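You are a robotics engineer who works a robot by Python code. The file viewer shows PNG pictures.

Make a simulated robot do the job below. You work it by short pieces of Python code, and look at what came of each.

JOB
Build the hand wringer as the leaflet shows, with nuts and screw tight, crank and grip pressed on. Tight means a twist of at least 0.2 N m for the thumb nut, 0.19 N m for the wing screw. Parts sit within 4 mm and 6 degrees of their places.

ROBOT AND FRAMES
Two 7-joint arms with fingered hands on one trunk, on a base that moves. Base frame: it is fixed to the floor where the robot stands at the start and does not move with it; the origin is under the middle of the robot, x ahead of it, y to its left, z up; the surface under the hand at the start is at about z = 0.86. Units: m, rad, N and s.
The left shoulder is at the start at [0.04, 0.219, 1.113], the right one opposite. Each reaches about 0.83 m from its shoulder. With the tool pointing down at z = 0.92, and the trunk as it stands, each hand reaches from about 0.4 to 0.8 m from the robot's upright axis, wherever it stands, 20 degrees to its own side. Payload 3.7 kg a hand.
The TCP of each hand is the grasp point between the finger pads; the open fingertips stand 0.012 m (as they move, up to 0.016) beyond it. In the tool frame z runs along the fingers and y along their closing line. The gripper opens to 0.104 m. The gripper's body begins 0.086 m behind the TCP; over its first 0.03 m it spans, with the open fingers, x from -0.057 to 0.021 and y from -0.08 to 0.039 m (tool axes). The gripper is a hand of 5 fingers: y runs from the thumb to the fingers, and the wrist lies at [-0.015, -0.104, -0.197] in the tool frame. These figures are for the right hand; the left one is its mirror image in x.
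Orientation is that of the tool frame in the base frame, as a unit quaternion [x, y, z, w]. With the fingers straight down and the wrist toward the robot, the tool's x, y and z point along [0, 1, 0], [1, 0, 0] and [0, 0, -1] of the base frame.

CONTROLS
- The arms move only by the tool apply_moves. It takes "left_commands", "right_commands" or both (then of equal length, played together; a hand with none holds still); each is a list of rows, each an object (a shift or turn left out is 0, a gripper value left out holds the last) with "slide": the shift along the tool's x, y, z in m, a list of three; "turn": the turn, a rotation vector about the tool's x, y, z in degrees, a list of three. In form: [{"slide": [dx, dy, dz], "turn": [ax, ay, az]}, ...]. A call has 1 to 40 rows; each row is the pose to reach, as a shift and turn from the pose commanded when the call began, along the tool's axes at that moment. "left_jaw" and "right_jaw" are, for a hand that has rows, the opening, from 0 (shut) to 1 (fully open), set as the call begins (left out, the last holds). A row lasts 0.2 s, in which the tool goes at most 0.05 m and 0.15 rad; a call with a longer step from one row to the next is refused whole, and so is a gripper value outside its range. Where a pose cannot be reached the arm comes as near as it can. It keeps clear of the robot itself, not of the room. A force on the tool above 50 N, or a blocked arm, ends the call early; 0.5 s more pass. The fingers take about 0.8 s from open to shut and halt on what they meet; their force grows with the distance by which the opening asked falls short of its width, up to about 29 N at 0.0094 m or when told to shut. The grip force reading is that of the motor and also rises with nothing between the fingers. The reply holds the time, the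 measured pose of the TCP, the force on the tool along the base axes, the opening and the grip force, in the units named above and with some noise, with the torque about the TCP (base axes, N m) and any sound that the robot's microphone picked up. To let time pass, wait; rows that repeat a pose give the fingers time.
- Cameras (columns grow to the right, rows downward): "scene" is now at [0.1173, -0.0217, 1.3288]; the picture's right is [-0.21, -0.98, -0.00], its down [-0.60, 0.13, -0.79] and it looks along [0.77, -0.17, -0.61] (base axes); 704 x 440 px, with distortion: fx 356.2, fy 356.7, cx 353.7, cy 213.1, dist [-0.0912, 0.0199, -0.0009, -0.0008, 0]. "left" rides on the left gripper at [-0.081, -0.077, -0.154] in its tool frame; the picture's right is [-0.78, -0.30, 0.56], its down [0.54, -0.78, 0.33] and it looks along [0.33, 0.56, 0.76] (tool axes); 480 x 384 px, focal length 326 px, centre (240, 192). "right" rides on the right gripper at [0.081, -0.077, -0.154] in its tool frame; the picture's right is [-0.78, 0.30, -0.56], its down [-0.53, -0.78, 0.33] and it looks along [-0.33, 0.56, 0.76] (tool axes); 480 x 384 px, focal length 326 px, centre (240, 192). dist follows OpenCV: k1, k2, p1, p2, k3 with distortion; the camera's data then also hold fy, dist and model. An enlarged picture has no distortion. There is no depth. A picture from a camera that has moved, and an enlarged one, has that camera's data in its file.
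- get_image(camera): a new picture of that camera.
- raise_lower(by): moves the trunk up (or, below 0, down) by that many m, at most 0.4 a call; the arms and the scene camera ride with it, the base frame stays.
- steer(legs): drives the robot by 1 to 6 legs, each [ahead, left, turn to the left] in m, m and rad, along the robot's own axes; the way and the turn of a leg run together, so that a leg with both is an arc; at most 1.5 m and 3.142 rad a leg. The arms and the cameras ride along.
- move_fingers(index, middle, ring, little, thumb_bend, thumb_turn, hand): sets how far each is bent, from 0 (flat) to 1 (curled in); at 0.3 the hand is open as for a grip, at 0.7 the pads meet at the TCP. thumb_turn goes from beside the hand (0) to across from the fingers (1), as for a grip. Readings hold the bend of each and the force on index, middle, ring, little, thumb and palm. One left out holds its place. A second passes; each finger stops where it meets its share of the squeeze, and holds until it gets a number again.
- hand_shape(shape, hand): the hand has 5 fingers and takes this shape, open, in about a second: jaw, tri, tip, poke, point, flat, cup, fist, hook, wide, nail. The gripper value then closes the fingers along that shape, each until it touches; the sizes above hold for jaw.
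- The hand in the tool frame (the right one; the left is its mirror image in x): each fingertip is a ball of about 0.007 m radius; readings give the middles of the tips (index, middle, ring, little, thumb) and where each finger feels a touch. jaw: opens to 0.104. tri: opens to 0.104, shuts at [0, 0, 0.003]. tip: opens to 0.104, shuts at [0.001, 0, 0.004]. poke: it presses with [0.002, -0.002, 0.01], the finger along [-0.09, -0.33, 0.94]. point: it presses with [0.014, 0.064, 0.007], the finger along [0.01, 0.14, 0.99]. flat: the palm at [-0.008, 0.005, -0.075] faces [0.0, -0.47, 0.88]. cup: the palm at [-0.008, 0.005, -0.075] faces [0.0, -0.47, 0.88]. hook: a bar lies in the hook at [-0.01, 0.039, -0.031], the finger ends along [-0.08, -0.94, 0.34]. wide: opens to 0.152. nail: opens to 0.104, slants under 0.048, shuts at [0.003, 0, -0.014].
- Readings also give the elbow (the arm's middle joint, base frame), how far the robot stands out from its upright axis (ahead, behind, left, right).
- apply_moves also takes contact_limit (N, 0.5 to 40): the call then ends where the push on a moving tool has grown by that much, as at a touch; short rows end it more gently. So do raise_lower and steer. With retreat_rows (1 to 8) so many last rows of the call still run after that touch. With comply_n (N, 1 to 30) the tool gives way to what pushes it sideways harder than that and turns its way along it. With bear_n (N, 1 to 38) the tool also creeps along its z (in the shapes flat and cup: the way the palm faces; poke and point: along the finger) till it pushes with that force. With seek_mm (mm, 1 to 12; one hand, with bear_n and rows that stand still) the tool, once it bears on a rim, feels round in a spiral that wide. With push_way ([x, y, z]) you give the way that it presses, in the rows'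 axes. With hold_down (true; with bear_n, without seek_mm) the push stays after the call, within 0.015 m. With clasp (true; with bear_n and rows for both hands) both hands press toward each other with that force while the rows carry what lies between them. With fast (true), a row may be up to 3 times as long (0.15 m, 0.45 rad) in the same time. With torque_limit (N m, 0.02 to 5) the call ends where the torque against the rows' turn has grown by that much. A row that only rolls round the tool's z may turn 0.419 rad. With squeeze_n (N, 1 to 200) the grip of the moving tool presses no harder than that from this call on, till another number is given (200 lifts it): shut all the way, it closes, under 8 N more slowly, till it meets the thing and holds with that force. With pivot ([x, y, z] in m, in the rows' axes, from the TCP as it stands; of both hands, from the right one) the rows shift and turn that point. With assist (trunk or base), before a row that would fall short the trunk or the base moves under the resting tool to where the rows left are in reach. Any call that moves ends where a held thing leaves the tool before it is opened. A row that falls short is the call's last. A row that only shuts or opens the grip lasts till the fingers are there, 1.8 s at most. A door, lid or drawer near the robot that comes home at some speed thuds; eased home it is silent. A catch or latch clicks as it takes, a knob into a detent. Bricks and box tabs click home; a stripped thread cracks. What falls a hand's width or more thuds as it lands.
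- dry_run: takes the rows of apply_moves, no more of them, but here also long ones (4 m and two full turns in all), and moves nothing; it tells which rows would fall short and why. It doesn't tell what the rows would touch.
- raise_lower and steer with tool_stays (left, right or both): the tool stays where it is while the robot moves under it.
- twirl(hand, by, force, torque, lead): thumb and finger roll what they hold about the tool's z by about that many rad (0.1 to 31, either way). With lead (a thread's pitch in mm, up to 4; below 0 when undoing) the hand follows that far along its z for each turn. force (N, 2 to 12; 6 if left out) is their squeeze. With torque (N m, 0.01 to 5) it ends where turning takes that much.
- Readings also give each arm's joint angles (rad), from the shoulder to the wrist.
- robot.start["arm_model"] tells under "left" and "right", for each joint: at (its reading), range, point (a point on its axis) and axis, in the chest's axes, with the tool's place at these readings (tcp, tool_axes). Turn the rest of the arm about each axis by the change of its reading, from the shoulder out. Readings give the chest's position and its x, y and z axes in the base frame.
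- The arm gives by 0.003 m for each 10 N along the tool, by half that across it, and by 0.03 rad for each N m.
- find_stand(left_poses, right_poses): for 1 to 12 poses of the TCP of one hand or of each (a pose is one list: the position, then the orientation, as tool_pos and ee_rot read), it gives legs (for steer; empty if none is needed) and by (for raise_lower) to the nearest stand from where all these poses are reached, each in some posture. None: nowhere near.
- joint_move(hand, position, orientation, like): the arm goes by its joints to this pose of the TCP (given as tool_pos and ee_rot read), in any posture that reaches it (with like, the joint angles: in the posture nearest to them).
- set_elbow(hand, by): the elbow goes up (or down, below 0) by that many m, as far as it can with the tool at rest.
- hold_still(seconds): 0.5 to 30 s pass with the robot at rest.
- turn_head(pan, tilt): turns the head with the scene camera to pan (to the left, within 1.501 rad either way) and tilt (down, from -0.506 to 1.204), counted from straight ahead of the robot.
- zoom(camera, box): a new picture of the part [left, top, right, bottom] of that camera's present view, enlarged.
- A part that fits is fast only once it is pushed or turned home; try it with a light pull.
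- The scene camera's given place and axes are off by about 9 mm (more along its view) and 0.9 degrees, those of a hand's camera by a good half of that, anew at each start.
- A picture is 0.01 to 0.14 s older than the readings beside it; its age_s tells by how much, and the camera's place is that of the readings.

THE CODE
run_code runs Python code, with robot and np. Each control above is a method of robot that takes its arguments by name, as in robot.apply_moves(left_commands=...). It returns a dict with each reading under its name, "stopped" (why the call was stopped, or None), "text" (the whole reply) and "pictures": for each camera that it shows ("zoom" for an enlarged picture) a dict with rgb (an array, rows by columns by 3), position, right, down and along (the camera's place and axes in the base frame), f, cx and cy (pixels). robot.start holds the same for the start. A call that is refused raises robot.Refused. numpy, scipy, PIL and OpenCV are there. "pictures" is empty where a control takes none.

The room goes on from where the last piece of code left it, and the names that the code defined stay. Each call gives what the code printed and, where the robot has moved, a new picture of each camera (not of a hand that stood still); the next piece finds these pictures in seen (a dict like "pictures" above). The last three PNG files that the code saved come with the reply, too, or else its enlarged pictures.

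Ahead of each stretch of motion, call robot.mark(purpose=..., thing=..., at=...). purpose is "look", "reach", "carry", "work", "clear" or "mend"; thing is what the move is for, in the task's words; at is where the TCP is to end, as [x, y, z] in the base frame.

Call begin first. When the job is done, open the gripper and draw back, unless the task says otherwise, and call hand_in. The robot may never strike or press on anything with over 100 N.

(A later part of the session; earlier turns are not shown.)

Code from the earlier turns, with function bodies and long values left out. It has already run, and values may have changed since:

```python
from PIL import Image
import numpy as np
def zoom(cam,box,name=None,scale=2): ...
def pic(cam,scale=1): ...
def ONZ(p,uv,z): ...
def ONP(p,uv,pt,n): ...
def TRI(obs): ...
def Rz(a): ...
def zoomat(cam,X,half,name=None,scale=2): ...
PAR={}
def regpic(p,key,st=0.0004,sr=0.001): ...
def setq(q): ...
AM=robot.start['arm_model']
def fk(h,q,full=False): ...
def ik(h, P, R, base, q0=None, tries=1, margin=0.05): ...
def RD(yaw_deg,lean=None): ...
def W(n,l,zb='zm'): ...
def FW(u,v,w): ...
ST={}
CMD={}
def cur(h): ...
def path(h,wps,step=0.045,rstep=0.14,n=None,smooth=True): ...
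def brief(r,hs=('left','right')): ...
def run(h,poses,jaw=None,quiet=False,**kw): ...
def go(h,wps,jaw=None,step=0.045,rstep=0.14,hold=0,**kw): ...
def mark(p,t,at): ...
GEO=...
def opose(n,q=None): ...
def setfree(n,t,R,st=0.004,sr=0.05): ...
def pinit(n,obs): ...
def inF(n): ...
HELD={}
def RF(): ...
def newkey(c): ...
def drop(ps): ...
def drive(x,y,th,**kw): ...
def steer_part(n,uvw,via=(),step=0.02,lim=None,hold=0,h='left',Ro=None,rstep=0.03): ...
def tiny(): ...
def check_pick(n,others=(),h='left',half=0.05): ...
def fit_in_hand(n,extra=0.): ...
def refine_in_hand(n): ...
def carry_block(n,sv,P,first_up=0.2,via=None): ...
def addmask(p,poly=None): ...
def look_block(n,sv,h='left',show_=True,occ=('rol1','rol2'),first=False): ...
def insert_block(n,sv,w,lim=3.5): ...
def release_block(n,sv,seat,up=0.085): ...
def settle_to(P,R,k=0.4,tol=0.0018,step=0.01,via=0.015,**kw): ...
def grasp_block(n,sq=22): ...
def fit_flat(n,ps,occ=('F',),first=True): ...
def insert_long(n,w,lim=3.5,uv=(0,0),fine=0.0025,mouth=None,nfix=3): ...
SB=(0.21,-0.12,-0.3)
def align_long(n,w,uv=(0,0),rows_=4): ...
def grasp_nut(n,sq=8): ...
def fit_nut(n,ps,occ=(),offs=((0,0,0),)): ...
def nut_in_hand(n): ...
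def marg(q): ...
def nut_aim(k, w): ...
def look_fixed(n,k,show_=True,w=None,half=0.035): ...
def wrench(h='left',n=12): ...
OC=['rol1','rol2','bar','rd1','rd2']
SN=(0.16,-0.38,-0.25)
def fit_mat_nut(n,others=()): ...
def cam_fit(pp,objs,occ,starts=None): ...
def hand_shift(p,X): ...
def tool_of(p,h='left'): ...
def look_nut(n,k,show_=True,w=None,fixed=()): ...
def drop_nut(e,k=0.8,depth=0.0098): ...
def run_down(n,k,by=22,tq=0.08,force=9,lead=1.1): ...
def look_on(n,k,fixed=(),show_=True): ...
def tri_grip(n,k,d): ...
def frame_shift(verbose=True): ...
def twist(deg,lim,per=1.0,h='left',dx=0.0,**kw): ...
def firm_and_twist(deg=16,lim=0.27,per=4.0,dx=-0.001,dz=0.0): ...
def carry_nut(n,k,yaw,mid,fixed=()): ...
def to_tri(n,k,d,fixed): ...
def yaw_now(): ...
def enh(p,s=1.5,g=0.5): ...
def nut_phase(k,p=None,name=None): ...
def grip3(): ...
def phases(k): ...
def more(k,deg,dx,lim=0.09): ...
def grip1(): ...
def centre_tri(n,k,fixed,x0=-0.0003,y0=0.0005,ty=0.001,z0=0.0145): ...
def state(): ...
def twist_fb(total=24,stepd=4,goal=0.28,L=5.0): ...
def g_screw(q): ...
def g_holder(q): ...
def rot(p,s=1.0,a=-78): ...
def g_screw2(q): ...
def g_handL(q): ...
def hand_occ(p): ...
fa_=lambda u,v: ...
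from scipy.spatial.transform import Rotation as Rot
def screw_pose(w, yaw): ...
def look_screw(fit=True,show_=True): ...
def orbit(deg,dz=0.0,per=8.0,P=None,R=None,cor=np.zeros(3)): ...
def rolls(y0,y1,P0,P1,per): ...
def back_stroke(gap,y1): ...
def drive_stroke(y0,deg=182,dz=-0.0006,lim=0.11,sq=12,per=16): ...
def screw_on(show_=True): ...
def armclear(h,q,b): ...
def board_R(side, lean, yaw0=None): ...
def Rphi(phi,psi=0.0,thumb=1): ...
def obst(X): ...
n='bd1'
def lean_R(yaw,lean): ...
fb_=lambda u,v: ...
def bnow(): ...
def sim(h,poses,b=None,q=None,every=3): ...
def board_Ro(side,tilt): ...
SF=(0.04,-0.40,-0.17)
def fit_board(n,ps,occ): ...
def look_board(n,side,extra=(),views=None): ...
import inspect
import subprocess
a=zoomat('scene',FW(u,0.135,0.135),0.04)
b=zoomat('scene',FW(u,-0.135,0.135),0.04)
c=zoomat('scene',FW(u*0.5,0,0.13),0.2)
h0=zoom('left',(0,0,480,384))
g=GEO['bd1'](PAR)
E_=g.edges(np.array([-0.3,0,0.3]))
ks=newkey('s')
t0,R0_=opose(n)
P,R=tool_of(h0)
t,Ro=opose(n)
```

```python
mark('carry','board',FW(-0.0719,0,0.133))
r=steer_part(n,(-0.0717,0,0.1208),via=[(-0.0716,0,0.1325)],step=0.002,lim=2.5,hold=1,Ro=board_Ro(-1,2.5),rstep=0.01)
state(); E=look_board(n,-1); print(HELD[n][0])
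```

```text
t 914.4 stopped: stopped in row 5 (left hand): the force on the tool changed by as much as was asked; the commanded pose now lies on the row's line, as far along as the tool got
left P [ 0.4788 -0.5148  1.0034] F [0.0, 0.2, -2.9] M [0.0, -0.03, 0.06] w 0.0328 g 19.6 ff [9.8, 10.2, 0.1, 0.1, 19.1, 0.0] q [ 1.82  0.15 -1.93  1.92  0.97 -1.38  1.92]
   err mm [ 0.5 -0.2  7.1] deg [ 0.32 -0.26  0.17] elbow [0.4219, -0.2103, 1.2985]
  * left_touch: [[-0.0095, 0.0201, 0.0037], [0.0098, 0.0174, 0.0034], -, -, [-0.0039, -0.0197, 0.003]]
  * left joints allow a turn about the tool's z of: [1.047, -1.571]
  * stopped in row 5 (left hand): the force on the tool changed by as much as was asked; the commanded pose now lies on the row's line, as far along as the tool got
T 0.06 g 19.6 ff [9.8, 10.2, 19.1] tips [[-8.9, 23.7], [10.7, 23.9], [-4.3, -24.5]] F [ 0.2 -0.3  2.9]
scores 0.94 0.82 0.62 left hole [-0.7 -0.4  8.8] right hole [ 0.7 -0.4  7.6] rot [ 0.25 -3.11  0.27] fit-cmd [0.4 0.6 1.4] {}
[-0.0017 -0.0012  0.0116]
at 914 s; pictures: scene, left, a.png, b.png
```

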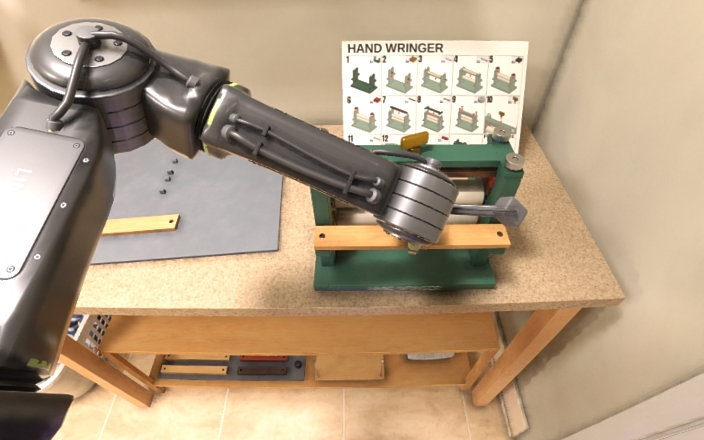

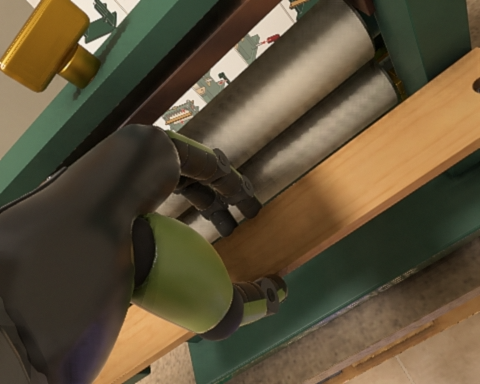

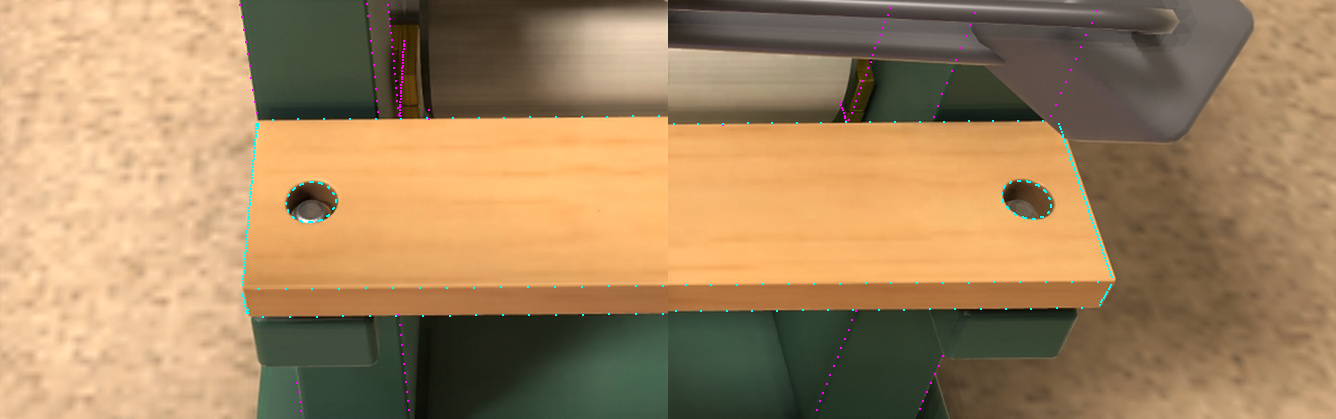

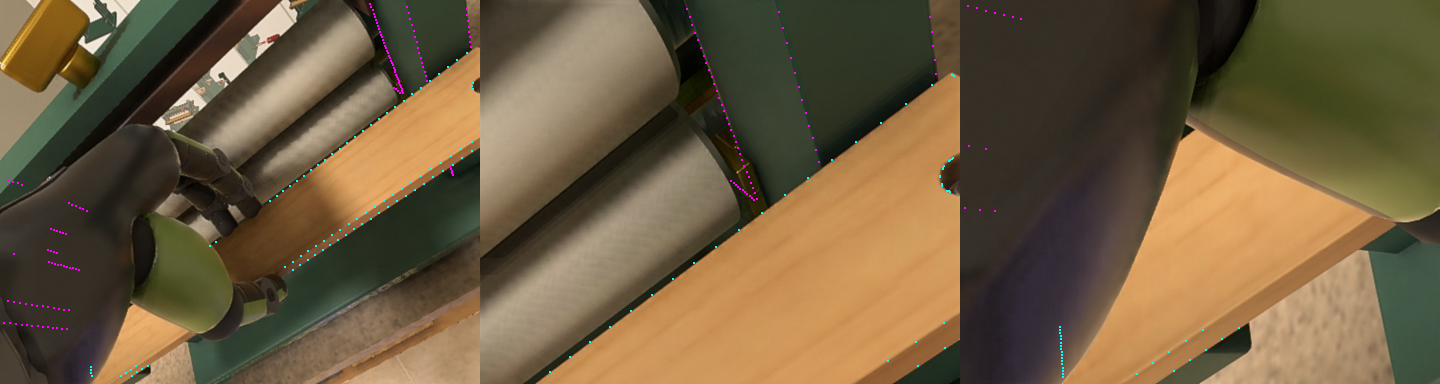

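```python
r=steer_part(n,(-0.0719,0,0.1206),step=0.002,lim=5,hold=1,Ro=board_Ro(-1,2.0),rstep=0.01)
state(); E=look_board(n,-1); print(HELD[n][0])
```

```text
t 915.6 stopped: stopped in row 4 (left hand): the force on the tool changed by as much as was asked; the commanded pose now lies on the row's line, as far along as the tool got
left P [ 0.4787 -0.5147  1.0029] F [-2.2, 1.3, 0.4] M [-0.01, -0.17, 0.07] w 0.0309 g 19.9 ff [9.5, 12.5, 0.0, 0.1, 18.9, 0.1] q [ 1.81  0.16 -1.92  1.92  0.97 -1.36  1.91]
   err mm [-0.3 -0.4  7.7] deg [-0.27 -0.6   0.01] elbow [0.4238, -0.2104, 1.2959]
  * left_touch: [[-0.01, 0.0202, 0.0038], [0.0105, 0.0179, 0.0036], -, -, [-0.0026, -0.0209, 0.0033]]
  * left joints allow a turn about the tool's z of: [1.047, -1.745]
  * stopped in row 4 (left hand): the force on the tool changed by as much as was asked; the commanded pose now lies on the row's line, as far along as the tool got
T 0.07 g 19.9 ff [9.5, 12.5, 18.9] tips [[-9.7, 24.3], [11.0, 22.4], [-4.4, -25.8]] F [ 0.9 -2.4 -0.6]
scores 0.95 0.81 0.60 left hole [-0.8 -0.3  6.9] right hole [-1.3 -0.3  8.6] rot [-0.37 -2.83 -0.11] fit-cmd [0.4 0.4 1.4] {}
[-0.0015 -0.0021  0.0115]
at 916 s; pictures: scene, a.png, b.png
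```

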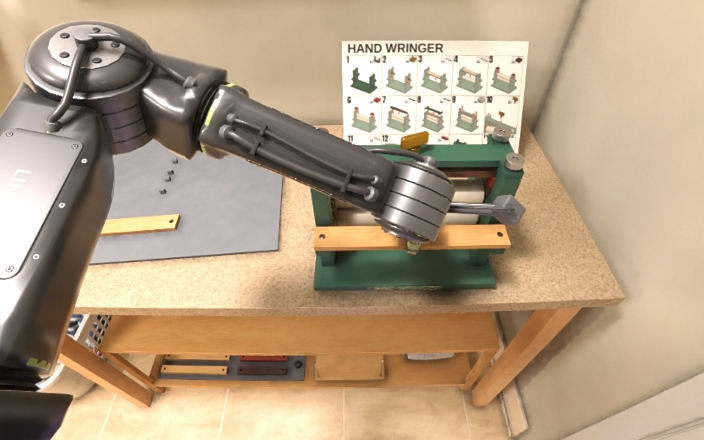

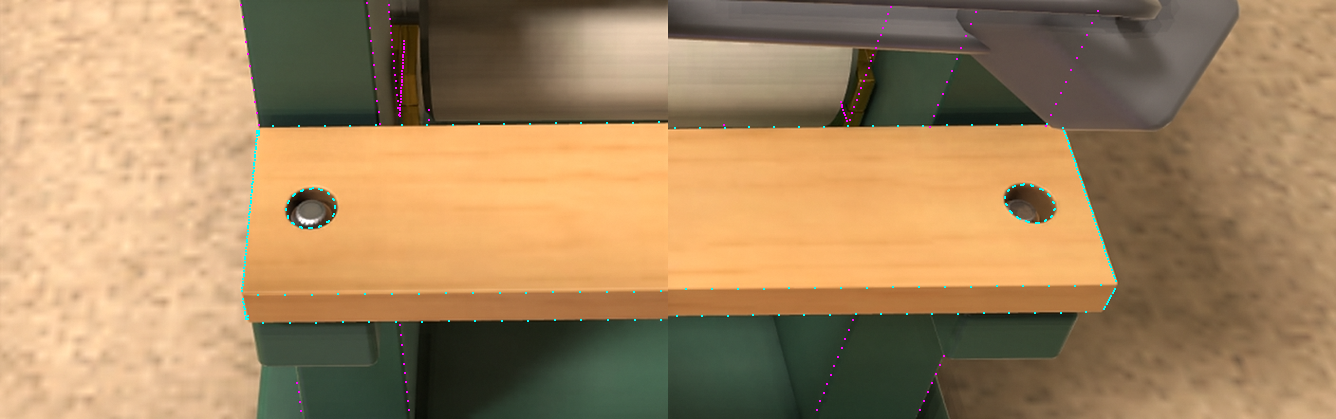

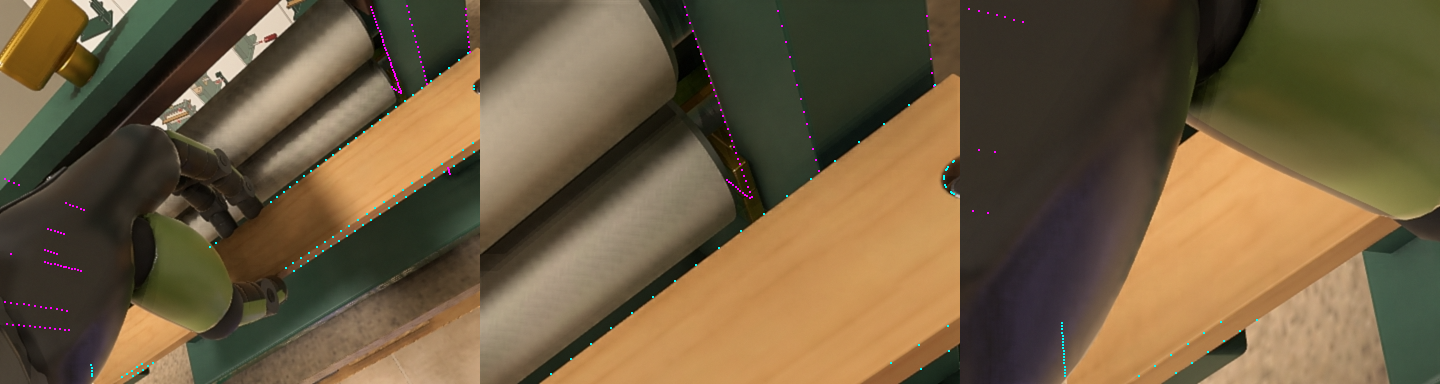

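```python
t,R_=opose(n); P,Rc=CMD['left']; Pm,_=cur('left'); wps=[]
for tilt,w in((6.5,0.1275),(8.5,0.1245)):
    dR=board_Ro(-1,tilt)@R_.T; wps.append((FW(-0.0720,0,w)+dR@(Pm-t)+(P-Pm),dR@Rc))
r=go('left',wps,step=0.002,rstep=0.03,hold=1,contact_limit=6)
state(); E=look_board(n,-1); print(HELD[n][0])
```

```text
t 916.7 stopped: None
left P [ 0.4792 -0.5147  0.9985] F [-1.1, -0.8, 0.9] M [0.0, -0.04, 0.06] w 0.0309 g 20.0 ff [9.8, 8.5, 0.0, 0.1, 18.8, 0.0] q [ 1.8   0.13 -1.96  1.96  0.87 -1.42  2.  ]
   err mm [ 0.6 -0.3 -0.6] deg [ 0.04  0.55 -0.02] elbow [0.4259, -0.2186, 1.2947]
  * left_touch: [[-0.0095, 0.0196, 0.0039], [0.0108, 0.0188, 0.0037], -, -, [-0.003, -0.0205, 0.0032]]
  * left joints allow a turn about the tool's z of: [1.222, -1.396]
T 0.06 g 20.0 ff [9.8, 8.5, 18.8] tips [[-9.7, 24.3], [11.0, 22.4], [-4.4, -25.8]] F [-1.  -0.8 -1. ]
scores 0.94 0.77 0.58 left hole [0.6 0.2 2.6] right hole [-0.3  0.2  3.3] rot [-0.15 -7.34 -0.17] fit-cmd [0.4 0.3 0.6] {}
[-0.0011 -0.0019  0.0116]
at 917 s; pictures: scene, left, a.png, b.png
```

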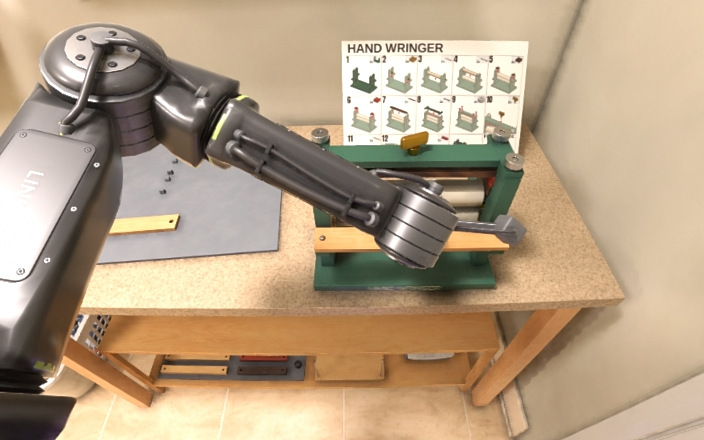

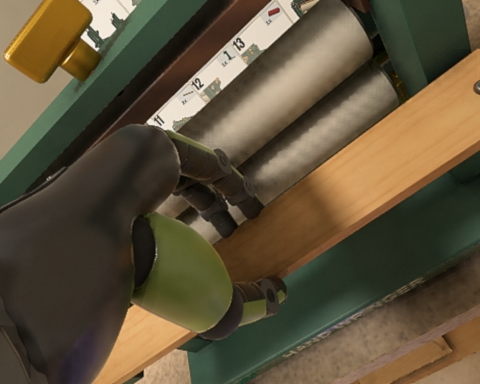

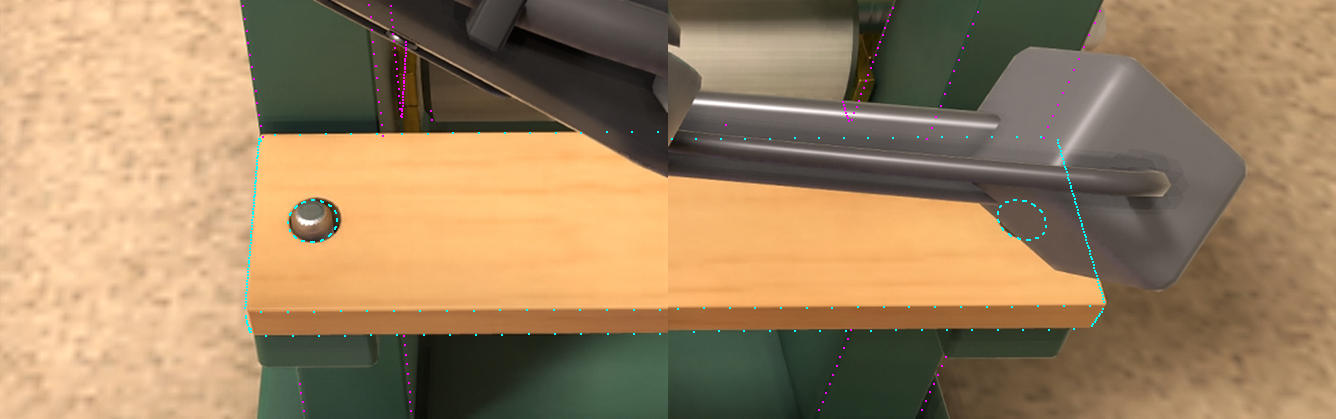

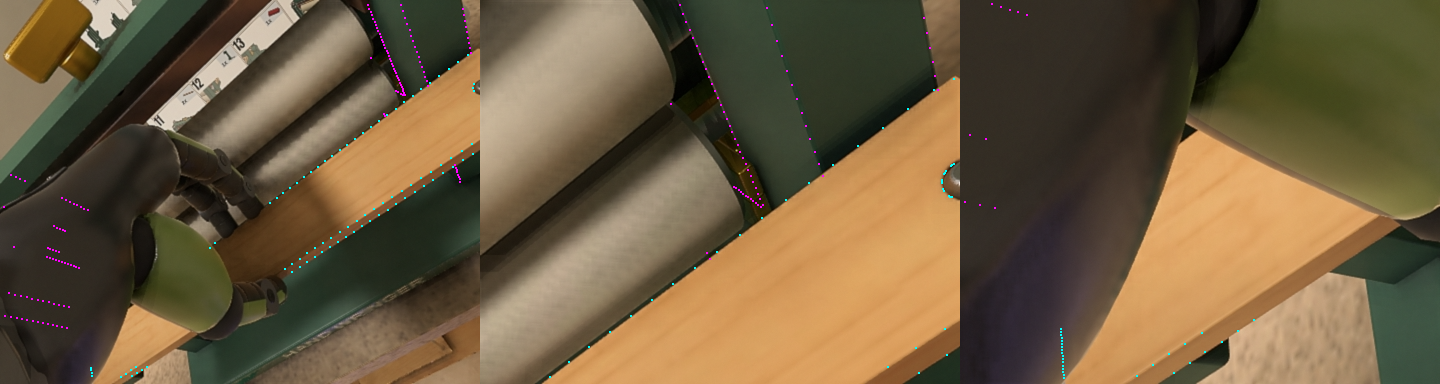

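```python
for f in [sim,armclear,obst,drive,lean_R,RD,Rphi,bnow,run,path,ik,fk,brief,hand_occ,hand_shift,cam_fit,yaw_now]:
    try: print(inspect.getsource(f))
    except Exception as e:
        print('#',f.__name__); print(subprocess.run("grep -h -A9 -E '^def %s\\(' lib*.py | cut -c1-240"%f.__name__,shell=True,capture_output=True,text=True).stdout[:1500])
print({k:v for k,v in ST.items() if 'stand' in k or 'chest' in k or 'base' in k})
print(SB,SN,SF,OC)
```

```text
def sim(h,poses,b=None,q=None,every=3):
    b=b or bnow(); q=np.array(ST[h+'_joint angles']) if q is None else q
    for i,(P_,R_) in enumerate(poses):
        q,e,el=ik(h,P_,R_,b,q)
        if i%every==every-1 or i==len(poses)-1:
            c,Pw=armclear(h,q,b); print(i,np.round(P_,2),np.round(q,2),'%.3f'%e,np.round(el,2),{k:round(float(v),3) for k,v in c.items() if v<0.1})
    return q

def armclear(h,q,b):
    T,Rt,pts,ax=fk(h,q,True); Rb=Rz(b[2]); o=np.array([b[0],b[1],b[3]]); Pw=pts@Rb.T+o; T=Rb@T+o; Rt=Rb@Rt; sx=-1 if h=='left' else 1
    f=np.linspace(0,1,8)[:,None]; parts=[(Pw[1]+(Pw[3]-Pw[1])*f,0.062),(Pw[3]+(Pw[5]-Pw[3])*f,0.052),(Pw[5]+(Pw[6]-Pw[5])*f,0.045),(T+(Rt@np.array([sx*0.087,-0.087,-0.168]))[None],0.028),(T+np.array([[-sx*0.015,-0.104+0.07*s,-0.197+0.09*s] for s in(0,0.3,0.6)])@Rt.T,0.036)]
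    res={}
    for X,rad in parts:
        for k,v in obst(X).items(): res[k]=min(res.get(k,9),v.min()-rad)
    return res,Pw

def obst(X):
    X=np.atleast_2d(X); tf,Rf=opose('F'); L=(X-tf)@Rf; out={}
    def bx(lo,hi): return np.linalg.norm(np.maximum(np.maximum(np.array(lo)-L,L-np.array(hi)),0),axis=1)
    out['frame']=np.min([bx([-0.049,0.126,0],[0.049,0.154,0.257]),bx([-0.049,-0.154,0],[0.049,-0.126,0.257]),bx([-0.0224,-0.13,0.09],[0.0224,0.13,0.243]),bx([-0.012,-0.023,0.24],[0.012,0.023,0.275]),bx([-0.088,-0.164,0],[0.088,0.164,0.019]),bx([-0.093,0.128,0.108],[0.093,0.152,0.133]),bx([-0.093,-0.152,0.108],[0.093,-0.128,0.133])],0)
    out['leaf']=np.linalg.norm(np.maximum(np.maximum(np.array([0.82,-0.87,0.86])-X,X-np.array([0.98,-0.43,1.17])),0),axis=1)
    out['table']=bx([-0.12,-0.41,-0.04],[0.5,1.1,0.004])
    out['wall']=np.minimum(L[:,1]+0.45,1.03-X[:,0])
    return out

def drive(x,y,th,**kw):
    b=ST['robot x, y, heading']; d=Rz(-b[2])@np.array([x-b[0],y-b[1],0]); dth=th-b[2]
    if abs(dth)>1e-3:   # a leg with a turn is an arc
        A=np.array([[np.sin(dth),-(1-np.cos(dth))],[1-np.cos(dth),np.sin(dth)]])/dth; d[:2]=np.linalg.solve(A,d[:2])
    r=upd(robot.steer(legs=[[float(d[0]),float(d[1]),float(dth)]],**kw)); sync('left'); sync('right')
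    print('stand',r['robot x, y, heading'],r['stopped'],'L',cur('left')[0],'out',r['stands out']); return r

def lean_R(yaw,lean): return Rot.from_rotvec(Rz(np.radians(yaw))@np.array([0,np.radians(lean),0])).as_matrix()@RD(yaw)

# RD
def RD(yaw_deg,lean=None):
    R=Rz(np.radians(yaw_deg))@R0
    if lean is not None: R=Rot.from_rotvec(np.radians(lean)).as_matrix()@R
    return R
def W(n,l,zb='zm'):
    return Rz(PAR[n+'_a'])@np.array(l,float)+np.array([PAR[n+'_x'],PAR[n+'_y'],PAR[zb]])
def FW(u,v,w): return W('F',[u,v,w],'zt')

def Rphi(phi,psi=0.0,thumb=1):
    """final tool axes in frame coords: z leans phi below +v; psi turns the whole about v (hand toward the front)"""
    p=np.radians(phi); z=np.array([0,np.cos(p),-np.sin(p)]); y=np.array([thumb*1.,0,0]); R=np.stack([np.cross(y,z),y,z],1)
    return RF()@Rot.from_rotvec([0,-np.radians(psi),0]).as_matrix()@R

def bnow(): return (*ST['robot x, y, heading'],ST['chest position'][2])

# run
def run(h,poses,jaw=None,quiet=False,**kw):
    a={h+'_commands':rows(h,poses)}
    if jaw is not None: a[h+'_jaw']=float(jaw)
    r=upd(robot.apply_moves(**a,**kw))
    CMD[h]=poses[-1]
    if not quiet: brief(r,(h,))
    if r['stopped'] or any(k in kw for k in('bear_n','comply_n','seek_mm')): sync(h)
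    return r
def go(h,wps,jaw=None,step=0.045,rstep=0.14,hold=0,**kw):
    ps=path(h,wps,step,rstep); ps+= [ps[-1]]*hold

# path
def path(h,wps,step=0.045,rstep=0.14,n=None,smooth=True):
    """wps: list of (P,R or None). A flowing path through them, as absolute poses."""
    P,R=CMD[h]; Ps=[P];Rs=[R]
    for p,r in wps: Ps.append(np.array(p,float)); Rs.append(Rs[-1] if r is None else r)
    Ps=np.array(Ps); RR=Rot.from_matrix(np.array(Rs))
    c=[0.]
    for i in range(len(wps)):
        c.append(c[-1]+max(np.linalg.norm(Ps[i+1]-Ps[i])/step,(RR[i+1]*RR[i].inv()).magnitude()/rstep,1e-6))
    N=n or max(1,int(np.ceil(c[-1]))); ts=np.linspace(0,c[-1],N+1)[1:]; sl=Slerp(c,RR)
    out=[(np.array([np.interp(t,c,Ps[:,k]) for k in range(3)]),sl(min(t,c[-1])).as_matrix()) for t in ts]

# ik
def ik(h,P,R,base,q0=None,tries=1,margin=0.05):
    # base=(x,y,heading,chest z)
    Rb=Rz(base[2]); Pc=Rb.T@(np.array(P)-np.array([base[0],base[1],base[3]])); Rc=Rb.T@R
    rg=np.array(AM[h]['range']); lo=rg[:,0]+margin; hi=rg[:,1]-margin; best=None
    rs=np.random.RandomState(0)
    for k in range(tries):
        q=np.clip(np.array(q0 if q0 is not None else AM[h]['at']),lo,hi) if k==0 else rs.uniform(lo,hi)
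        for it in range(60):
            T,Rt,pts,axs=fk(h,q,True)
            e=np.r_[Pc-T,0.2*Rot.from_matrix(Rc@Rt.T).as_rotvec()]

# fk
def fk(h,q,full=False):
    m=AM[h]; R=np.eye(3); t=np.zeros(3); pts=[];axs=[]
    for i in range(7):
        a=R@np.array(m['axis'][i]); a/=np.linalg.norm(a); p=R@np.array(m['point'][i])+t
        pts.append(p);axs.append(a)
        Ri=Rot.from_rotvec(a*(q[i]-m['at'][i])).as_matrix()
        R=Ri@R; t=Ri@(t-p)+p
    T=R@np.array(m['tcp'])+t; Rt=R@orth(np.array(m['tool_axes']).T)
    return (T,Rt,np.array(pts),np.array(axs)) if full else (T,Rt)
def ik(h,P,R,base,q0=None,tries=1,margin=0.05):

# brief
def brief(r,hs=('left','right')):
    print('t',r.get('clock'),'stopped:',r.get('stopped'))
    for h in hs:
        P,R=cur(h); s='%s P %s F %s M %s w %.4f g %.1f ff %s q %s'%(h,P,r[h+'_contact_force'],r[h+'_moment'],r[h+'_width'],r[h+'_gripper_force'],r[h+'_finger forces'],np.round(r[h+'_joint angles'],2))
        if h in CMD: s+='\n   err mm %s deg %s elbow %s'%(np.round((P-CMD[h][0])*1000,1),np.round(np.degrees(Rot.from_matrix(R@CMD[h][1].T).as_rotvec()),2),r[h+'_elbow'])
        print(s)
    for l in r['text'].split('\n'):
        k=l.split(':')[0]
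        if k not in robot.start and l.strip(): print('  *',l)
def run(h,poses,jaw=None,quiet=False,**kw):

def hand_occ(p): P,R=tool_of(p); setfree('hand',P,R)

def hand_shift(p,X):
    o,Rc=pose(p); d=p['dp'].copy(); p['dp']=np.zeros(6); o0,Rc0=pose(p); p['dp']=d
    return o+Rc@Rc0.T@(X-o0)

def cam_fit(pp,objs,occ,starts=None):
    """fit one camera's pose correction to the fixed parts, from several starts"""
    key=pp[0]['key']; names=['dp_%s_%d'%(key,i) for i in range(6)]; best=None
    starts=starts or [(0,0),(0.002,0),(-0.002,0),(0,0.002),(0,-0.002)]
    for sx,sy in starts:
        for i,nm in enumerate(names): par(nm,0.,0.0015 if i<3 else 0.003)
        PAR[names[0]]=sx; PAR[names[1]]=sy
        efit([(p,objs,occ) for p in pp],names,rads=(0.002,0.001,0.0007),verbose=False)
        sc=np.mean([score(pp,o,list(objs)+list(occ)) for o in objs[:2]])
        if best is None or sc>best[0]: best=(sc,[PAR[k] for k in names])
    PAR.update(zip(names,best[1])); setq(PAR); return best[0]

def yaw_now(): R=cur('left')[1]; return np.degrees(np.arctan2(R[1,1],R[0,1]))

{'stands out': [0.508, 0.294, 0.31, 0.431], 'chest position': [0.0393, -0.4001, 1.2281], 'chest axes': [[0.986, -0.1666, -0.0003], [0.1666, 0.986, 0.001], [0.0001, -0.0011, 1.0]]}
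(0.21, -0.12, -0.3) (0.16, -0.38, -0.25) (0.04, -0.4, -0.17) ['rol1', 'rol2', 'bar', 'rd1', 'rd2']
at 917 s; pictures: none, as the robot has not moved
```

```python
def plan(h,start,wps,**k):
    keepc=CMD[h]; CMD[h]=start; ps=path(h,wps,**k); CMD[h]=keepc; return ps
def moved(pose_,b0,b1):
    Rr=Rz(b1[2]-b0[2]); return (np.array([b1[0],b1[1],0])+Rr@(pose_[0]-np.array([b0[0],b0[1],0]))+np.array([0,0,b1[3]-b0[3]]),Rr@pose_[1])
P,R=CMD['left']; b0=bnow(); print(b0)
yaw2=np.degrees(PAR['bd2_a']); Rg=lean_R(yaw2,-1.5); Pg=W('bd2',[0,0,0.0112])
w1=[(P-R[:,2]*0.035,R),(FW(-0.115,0.06,0.22),board_R(-1,12)),(np.array([0.50,-0.2,1.06]),lean_R(0,-6)),(Pg+[-0.02,-0.04,0.10],Rg),(Pg+[0,0,0.05],Rg),(Pg,Rg)]
q=sim('left',plan('left',(P,R),w1))
for S2 in [(0.20,-0.36,-0.6,b0[3]),(0.20,-0.40,-0.6,b0[3]),(0.20,-0.33,-0.7,b0[3])]:
    print('S2',S2)
    mid=(np.array([0.70,-0.22,1.06]),RD(-105)); pre=moved(mid,S2,b0); print('pre',pre[0],np.degrees(np.arctan2(pre[1][1,1],pre[1][0,1])))
    q2=sim('left',plan('left',(Pg,Rg),[(Pg+[0,0,0.04],Rg),pre]),q=q)
    Re=board_R(1,9.5)
    q3=sim('left',plan('left',mid,[(FW(0.135,0.17,0.18),RD(-150)),(FW(0.11,0.04,0.17),board_R(1,8,-176)),(FW(0.085,0,0.155),Re),(FW(0.073,0,0.134),Re)]),b=S2,q=q2,every=2)
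print(AM['left']['range'])
```

```text
(0.039, -0.3985, -0.168, 1.2281)
2 [ 0.45 -0.44  1.08] [ 1.98  0.32 -1.86  2.26  1.02 -1.59  2.07] 0.000 [ 0.41 -0.15  1.35] {}
5 [ 0.47 -0.31  1.07] [ 2.04  0.81 -1.98  2.43  0.94 -1.44  1.83] 0.000 [ 0.36 -0.01  1.33] {}
8 [ 0.51 -0.18  1.05] [ 2.1   1.29 -2.11  2.34  0.92 -1.22  1.36] 0.000 [0.26 0.09 1.27] {}
11 [ 0.57 -0.07  1.02] [ 2.07  1.47 -2.17  2.    1.03 -0.95  0.9 ] 0.000 [0.21 0.11 1.24] {}
14 [0.63 0.04 0.98] [ 1.98  1.39 -2.23  1.5   1.4  -0.68  0.41] 0.000 [0.23 0.11 1.25] {}
17 [0.65 0.1  0.88] [ 1.56  1.2  -2.18  1.05  1.99 -0.37 -0.12] 0.000 [0.29 0.08 1.22] {}
S2 (0.2, -0.36, -0.6, 1.2281)
pre [ 0.4344 -0.062   1.06  ] -80.24822325034845
2 [0.61 0.07 0.95] [ 1.81  1.4  -2.17  1.33  1.9  -0.58 -0.32] 0.000 [0.23 0.11 1.23] {}
5 [0.55 0.03 0.98] [ 1.92  1.57 -2.08  1.54  1.96 -0.85 -0.66] 0.000 [0.19 0.12 1.23] {}
8 [ 0.49 -0.02  1.02] [ 2.    1.66 -2.    1.71  2.03 -1.13 -0.9 ] 0.000 [0.16 0.13 1.22] {}
11 [ 0.43 -0.06  1.06] [ 2.06  1.69 -1.92  1.87  2.12 -1.39 -1.05] 0.000 [0.15 0.13 1.21] {}
1 [ 0.7  -0.27  1.05] [ 2.02  1.49 -1.98  1.8   2.22 -1.37 -1.23] 0.000 [0.57 0.04 1.24] {}
3 [ 0.7  -0.31  1.05] [ 1.96  1.27 -2.    1.71  2.31 -1.38 -1.43] 0.000 [ 0.61 -0.01  1.26] {}
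5 [ 0.7  -0.36  1.04] [ 1.89  1.06 -1.98  1.59  2.38 -1.44 -1.6 ] 0.000 [ 0.64 -0.07  1.28] {'leaf': 0.065}
7 [ 0.68 -0.42  1.04] [ 1.8   0.81 -1.94  1.42  2.46 -1.54 -1.77] 0.000 [ 0.67 -0.15  1.28] {'leaf': 0.013}
9 [ 0.66 -0.48  1.03] [ 1.72  0.55 -1.9   1.19  2.51 -1.68 -1.94] 0.000 [ 0.67 -0.23  1.26] {'leaf': 0.001}
11 [ 0.62 -0.53  1.  ] [ 1.63  0.4  -1.89  1.13  2.51 -1.65 -1.98] 0.000 [ 0.66 -0.28  1.24] {'frame': 0.077, 'leaf': 0.011}
S2 (0.2, -0.4, -0.6, 1.2281)
pre [ 0.4177 -0.0257  1.06  ] -80.24822325034845
2 [0.61 0.08 0.95] [ 1.81  1.42 -2.16  1.32  1.92 -0.59 -0.35] 0.000 [0.23 0.11 1.23] {}
5 [0.55 0.04 0.98] [ 1.92  1.6  -2.07  1.52  1.98 -0.88 -0.72] 0.000 [0.18 0.12 1.22] {}
8 [0.48 0.01 1.02] [ 1.99  1.71 -1.97  1.67  2.04 -1.19 -0.97] 0.000 [0.15 0.13 1.21] {}
11 [ 0.42 -0.03  1.06] [ 2.05  1.77 -1.87  1.83  2.11 -1.49 -1.13] 0.000 [0.13 0.13 1.2 ] {}
1 [ 0.7  -0.27  1.05] [ 2.02  1.58 -1.95  1.79  2.2  -1.47 -1.29] 0.000 [0.55 0.01 1.23] {}
3 [ 0.7  -0.31  1.05] [ 1.98  1.38 -1.98  1.72  2.28 -1.47 -1.47] 0.000 [ 0.59 -0.03  1.25] {}
5 [ 0.7  -0.36  1.04] [ 1.91  1.17 -1.98  1.64  2.35 -1.49 -1.64] 0.000 [ 0.63 -0.08  1.27] {'leaf': 0.065}
7 [ 0.68 -0.42  1.04] [ 1.83  0.93 -1.96  1.5   2.44 -1.56 -1.79] 0.000 [ 0.66 -0.15  1.27] {'leaf': 0.013}
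9 [ 0.66 -0.48  1.03] [ 1.74  0.67 -1.92  1.32  2.49 -1.67 -1.94] 0.000 [ 0.67 -0.23  1.27] {'leaf': 0.001}
11 [ 0.62 -0.53  1.  ] [ 1.66  0.53 -1.91  1.29  2.49 -1.61 -1.98] 0.000 [ 0.67 -0.28  1.25] {'frame': 0.084, 'leaf': 0.011}
S2 (0.2, -0.33, -0.7, 1.2281)
pre [ 0.4141 -0.0501  1.06  ] -74.51864529904022
2 [0.6  0.07 0.95] [ 1.84  1.44 -2.18  1.37  1.87 -0.6  -0.3 ] 0.000 [0.22 0.11 1.23] {}
5 [0.53 0.02 0.99] [ 1.97  1.64 -2.08  1.62  1.91 -0.9  -0.64] 0.000 [0.17 0.13 1.22] {}
8 [ 0.46 -0.02  1.03] [ 2.04  1.76 -1.96  1.82  1.98 -1.21 -0.86] 0.000 [0.13 0.13 1.2 ] {}
10 [ 0.41 -0.05  1.06] [ 2.08  1.8  -1.89  1.94  2.06 -1.4  -0.96] 0.000 [0.12 0.13 1.2 ] {}
1 [ 0.7  -0.27  1.05] [ 2.06  1.59 -1.98  1.87  2.17 -1.37 -1.14] 0.000 [0.59 0.05 1.23] {}
3 [ 0.7  -0.31  1.05] [ 2.01  1.37 -2.02  1.77  2.28 -1.36 -1.35] 0.000 [ 0.63 -0.    1.26] {}
5 [ 0.7  -0.36  1.04] [ 1.93  1.14 -2.01  1.64  2.36 -1.4  -1.55] 0.000 [ 0.66 -0.06  1.27] {'leaf': 0.065}
7 [ 0.68 -0.42  1.04] [ 1.83  0.89 -1.98  1.46  2.47 -1.5  -1.73] 0.000 [ 0.68 -0.14  1.28] {'leaf': 0.013}
9 [ 0.66 -0.48  1.03] [ 1.74  0.62 -1.93  1.22  2.53 -1.64 -1.91] 0.000 [ 0.68 -0.23  1.27] {'leaf': 0.001}
11 [ 0.62 -0.53  1.  ] [ 1.65  0.46 -1.92  1.14  2.53 -1.61 -1.96] 0.000 [ 0.67 -0.28  1.24] {'frame': 0.084, 'leaf': 0.011}
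[[-1.15192, 2.96706], [-0.40143, 2.56563], [-2.56563, 2.56563], [0.03491, 2.51327], [-2.86234, 2.86234], [-2.00713, 2.00713], [-3.00197, 3.00197]]
at 917 s; pictures: none, as the robot has not moved
```

```python
print(subprocess.run("grep -h -A8 -E '^def (pic|TRI|RAY|ONZ|regpic|pose|mk|wrap)\\(' lib*.py | cut -c1-220",shell=True,capture_output=True,text=True).stdout[:4000])
p0=robot.start['pictures']['scene']; Image.fromarray(np.asarray(p0['rgb']).astype('uint8')).resize((1408,880),Image.LANCZOS).save('a.png')
p1=pic('scene'); Image.fromarray(np.asarray(p1['rgb']).astype('uint8')).resize((1408,880),Image.LANCZOS).save('b.png')
```

```text
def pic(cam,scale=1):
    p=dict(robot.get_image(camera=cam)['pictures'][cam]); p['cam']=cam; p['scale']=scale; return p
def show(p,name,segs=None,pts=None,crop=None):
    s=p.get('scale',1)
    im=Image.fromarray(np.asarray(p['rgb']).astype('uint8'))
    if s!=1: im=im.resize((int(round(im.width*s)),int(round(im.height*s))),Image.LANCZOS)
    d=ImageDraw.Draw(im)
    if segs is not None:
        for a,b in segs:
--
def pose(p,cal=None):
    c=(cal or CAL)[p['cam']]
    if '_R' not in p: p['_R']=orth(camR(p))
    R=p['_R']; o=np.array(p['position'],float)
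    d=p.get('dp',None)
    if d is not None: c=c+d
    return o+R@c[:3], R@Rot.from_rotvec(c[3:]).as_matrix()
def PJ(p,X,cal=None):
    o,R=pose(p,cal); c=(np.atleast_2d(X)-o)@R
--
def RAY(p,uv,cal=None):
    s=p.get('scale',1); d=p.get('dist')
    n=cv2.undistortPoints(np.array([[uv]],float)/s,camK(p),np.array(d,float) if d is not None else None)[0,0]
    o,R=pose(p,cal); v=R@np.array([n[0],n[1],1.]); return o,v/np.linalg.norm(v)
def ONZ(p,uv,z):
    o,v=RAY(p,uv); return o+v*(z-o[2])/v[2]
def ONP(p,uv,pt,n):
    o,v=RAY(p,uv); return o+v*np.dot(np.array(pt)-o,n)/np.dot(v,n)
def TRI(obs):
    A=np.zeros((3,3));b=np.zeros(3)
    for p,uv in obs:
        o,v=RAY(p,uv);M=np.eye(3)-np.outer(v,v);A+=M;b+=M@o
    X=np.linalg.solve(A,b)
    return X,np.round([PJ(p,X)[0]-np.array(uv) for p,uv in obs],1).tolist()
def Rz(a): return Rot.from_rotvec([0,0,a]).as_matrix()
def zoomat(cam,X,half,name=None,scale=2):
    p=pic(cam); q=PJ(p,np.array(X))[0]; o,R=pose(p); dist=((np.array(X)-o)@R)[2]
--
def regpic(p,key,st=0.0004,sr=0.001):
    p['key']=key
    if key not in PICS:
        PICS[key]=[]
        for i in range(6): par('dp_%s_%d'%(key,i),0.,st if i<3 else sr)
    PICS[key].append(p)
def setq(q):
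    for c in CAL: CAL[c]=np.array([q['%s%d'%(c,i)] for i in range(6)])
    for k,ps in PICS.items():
at 917 s; pictures: a.png, b.png
```

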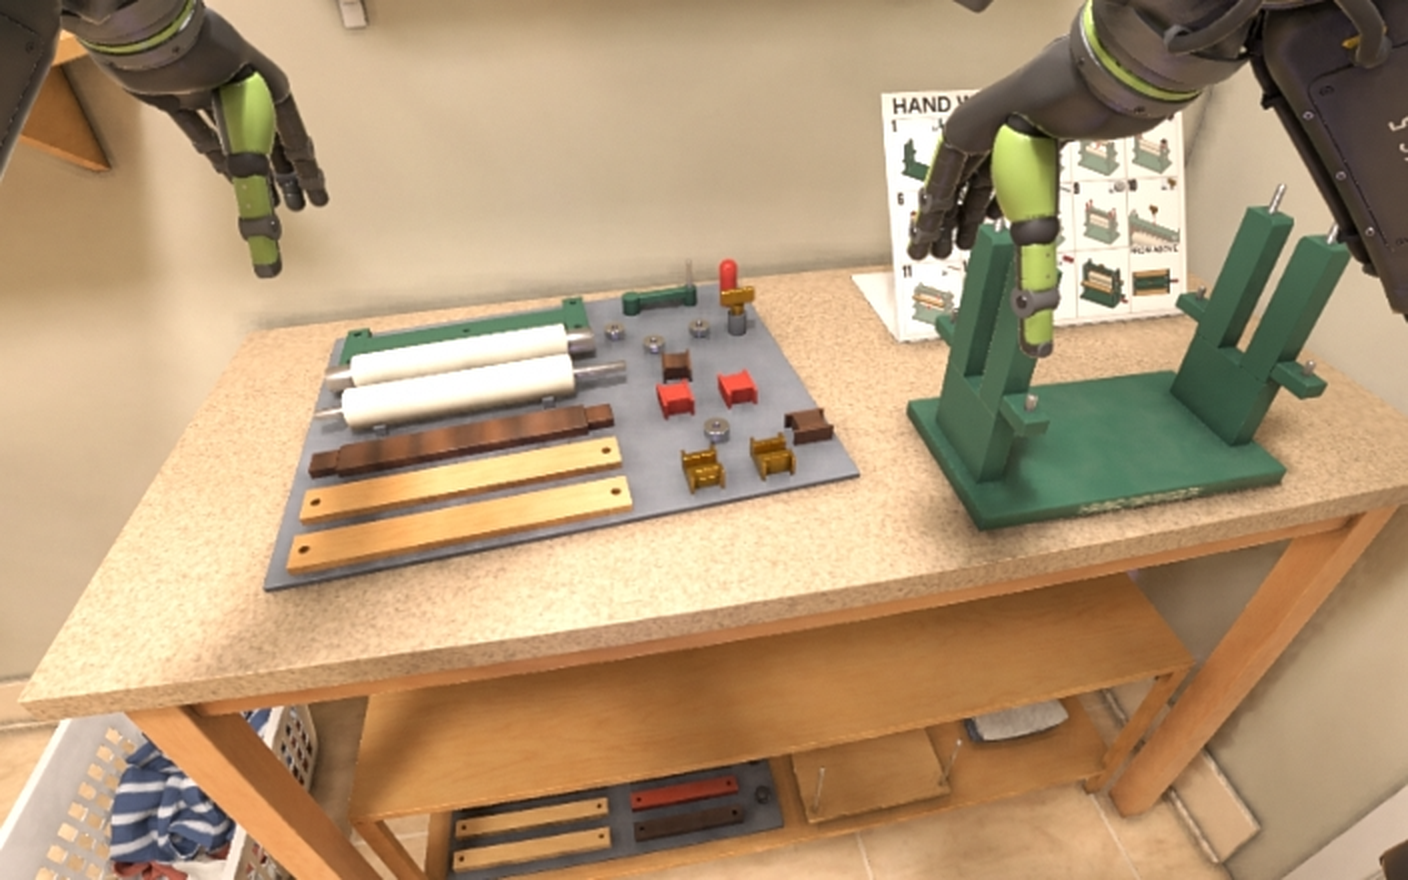

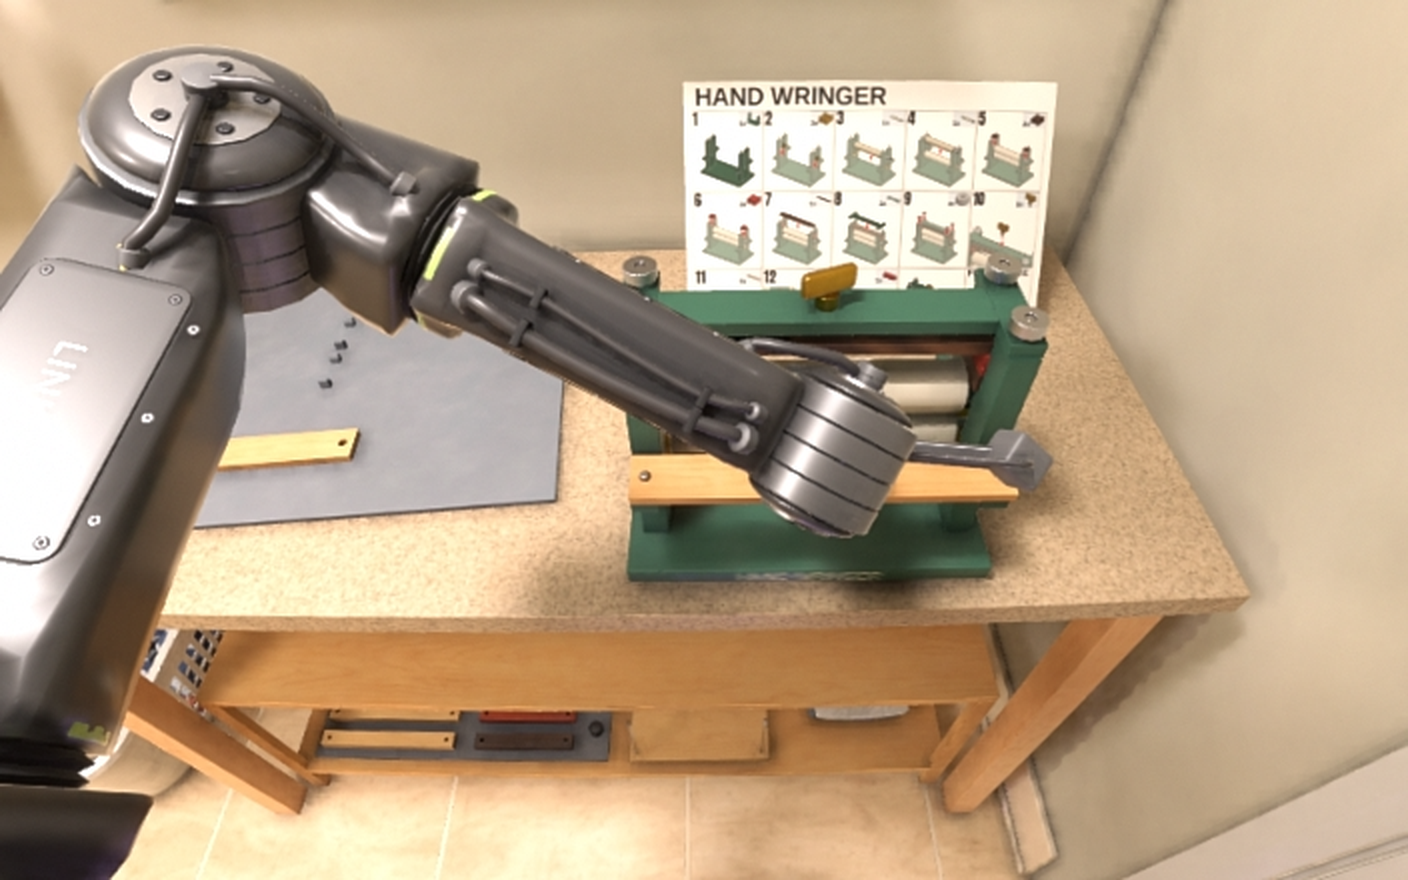

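```python
p0=dict(p0); p0['cam']='scene'; p0['scale']=2; p1['scale']=2
TL,e=TRI([(p0,(881,93)),(p1,(683,82))]); print('TL',TL,e)
BL=ONZ(p0,(899,341),PAR['zt']+0.003); BR=ONZ(p0,(1186,317),PAR['zt']+0.003); print(BL,BR)
nn=np.cross(BR-BL,TL-BL); nn/=np.linalg.norm(nn); TR=ONP(p1,(1057,82),BL,nn); print('TR',TR,nn)
ex=(BR-BL)/np.linalg.norm(BR-BL); ey=np.cross(nn,ex); 
if ey[2]<0: ey=-ey
LEAF=(BL,np.stack([ex,ey,nn],1),np.linalg.norm(TR-TL),(TL-BL)@ey); print(LEAF[2:],(TL-BL)@ex)
_obst0=obst if '_obst0' not in globals() else _obst0
def obst(X):
    out=_obst0(X); L=(np.atleast_2d(X)-LEAF[0])@LEAF[1]
    out['leaf']=np.linalg.norm(np.maximum(np.maximum(np.array([0,0,-0.003])-L,L-np.array([LEAF[2],LEAF[3],0.003])),0),axis=1)
    return out
S2=(0.20,-0.38,-0.6,b0[3]); mid=(np.array([0.69,-0.22,1.06]),RD(-105)); pre=moved(mid,S2,b0)
q2=sim('left',plan('left',(Pg,Rg),[(Pg+[0,0,0.04],Rg),pre]),q=q,every=99)
q3=sim('left',plan('left',mid,[(FW(0.125,0.17,0.18),RD(-150)),(FW(0.105,0.04,0.17),board_R(1,8,-176)),(FW(0.085,0,0.155),Re),(FW(0.073,0,0.134),Re)]),b=S2,q=q2,every=1); tiny()
```

```text
TL [ 0.9398 -0.4325  1.1251] [[0.1, 0.3], [-0.1, -0.3]]
[ 0.7873 -0.4195  0.8673] [ 0.7462 -0.8261  0.8673]
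TR [ 0.9002 -0.8463  1.1288] [-0.8554  0.0865  0.5107]
(np.float64(0.4157895544164856), np.float64(0.29975112637548545)) -0.0024659747303612278
11 [ 0.42 -0.05  1.06] [ 2.06  1.75 -1.89  1.89  2.11 -1.44 -1.07] 0.000 [0.13 0.13 1.2 ] {}
0 [ 0.69 -0.24  1.06] [ 2.05  1.66 -1.93  1.87  2.15 -1.43 -1.15] 0.000 [0.53 0.05 1.22] {}
1 [ 0.69 -0.27  1.05] [ 2.03  1.56 -1.96  1.84  2.2  -1.41 -1.24] 0.000 [0.55 0.03 1.23] {}
2 [ 0.69 -0.29  1.05] [ 2.01  1.46 -1.98  1.81  2.25 -1.41 -1.33] 0.000 [0.58 0.01 1.24] {}
3 [ 0.69 -0.31  1.05] [ 1.98  1.35 -2.    1.76  2.29 -1.41 -1.42] 0.000 [ 0.6  -0.01  1.26] {}
4 [ 0.69 -0.34  1.05] [ 1.95  1.24 -2.    1.72  2.33 -1.43 -1.51] 0.000 [ 0.62 -0.04  1.27] {}
5 [ 0.69 -0.36  1.04] [ 1.92  1.13 -1.99  1.66  2.36 -1.45 -1.59] 0.000 [ 0.63 -0.07  1.27] {}
6 [ 0.68 -0.39  1.04] [ 1.87  1.01 -1.98  1.59  2.41 -1.48 -1.68] 0.000 [ 0.65 -0.11  1.28] {}
7 [ 0.67 -0.42  1.04] [ 1.83  0.89 -1.96  1.5   2.45 -1.53 -1.76] 0.000 [ 0.66 -0.15  1.28] {}
8 [ 0.67 -0.45  1.04] [ 1.78  0.76 -1.94  1.4   2.48 -1.59 -1.84] 0.000 [ 0.67 -0.19  1.27] {}
9 [ 0.66 -0.48  1.03] [ 1.74  0.62 -1.92  1.29  2.5  -1.66 -1.93] 0.000 [ 0.67 -0.23  1.27] {}
10 [ 0.64 -0.51  1.02] [ 1.69  0.52 -1.91  1.22  2.51 -1.67 -1.97] 0.000 [ 0.67 -0.26  1.26] {}
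11 [ 0.62 -0.53  1.  ] [ 1.65  0.46 -1.91  1.21  2.51 -1.63 -1.98] 0.000 [ 0.67 -0.28  1.25] {'frame': 0.081}
at 917 s; pictures: a.png
```

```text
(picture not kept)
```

```python
P,R=CMD['left']; R2=Rot.from_rotvec(RF()@np.array([0,np.radians(-2.5),0])).as_matrix()@R
mark('clear','board',P-R2[:,2]*0.024)
r=run('left',[(P,R2),(P,R2),(P-R2[:,2]*0.008,R2),(P-R2[:,2]*0.016,R2),(P-R2[:,2]*0.024,R2)],jaw=0.45,contact_limit=8)
state(); a=zoomat('scene',FW(-0.0719,0.135,0.13),0.04); h0=zoom('left',(240,0,480,192))
```

```text
t 918.6 stopped: None
left P [ 0.4753 -0.5137  1.0232] F [-0.7, 0.3, -0.3] M [0.01, 0.02, 0.01] w 0.0466 g 0.0 ff [0.0, 0.0, 0.1, 0.0, 0.0, 0.0] q [ 1.84  0.13 -1.93  2.    0.87 -1.48  2.  ]
   err mm [1.7 0.1 0.6] deg [ 0.26  0.34 -0.17] elbow [0.4225, -0.2172, 1.3066]
  * left joints allow a turn about the tool's z of: [1.222, -1.396]
T 0.01 g 0.0 ff [0.0, 0.0, 0.0] tips [[-8.5, 30.9], [9.4, 31.2], [-0.4, -32.3]] F [ 0.2 -0.8  0.1]
at 919 s; pictures: scene, left, 1566_zoom.png, 1567_zoom.png
```

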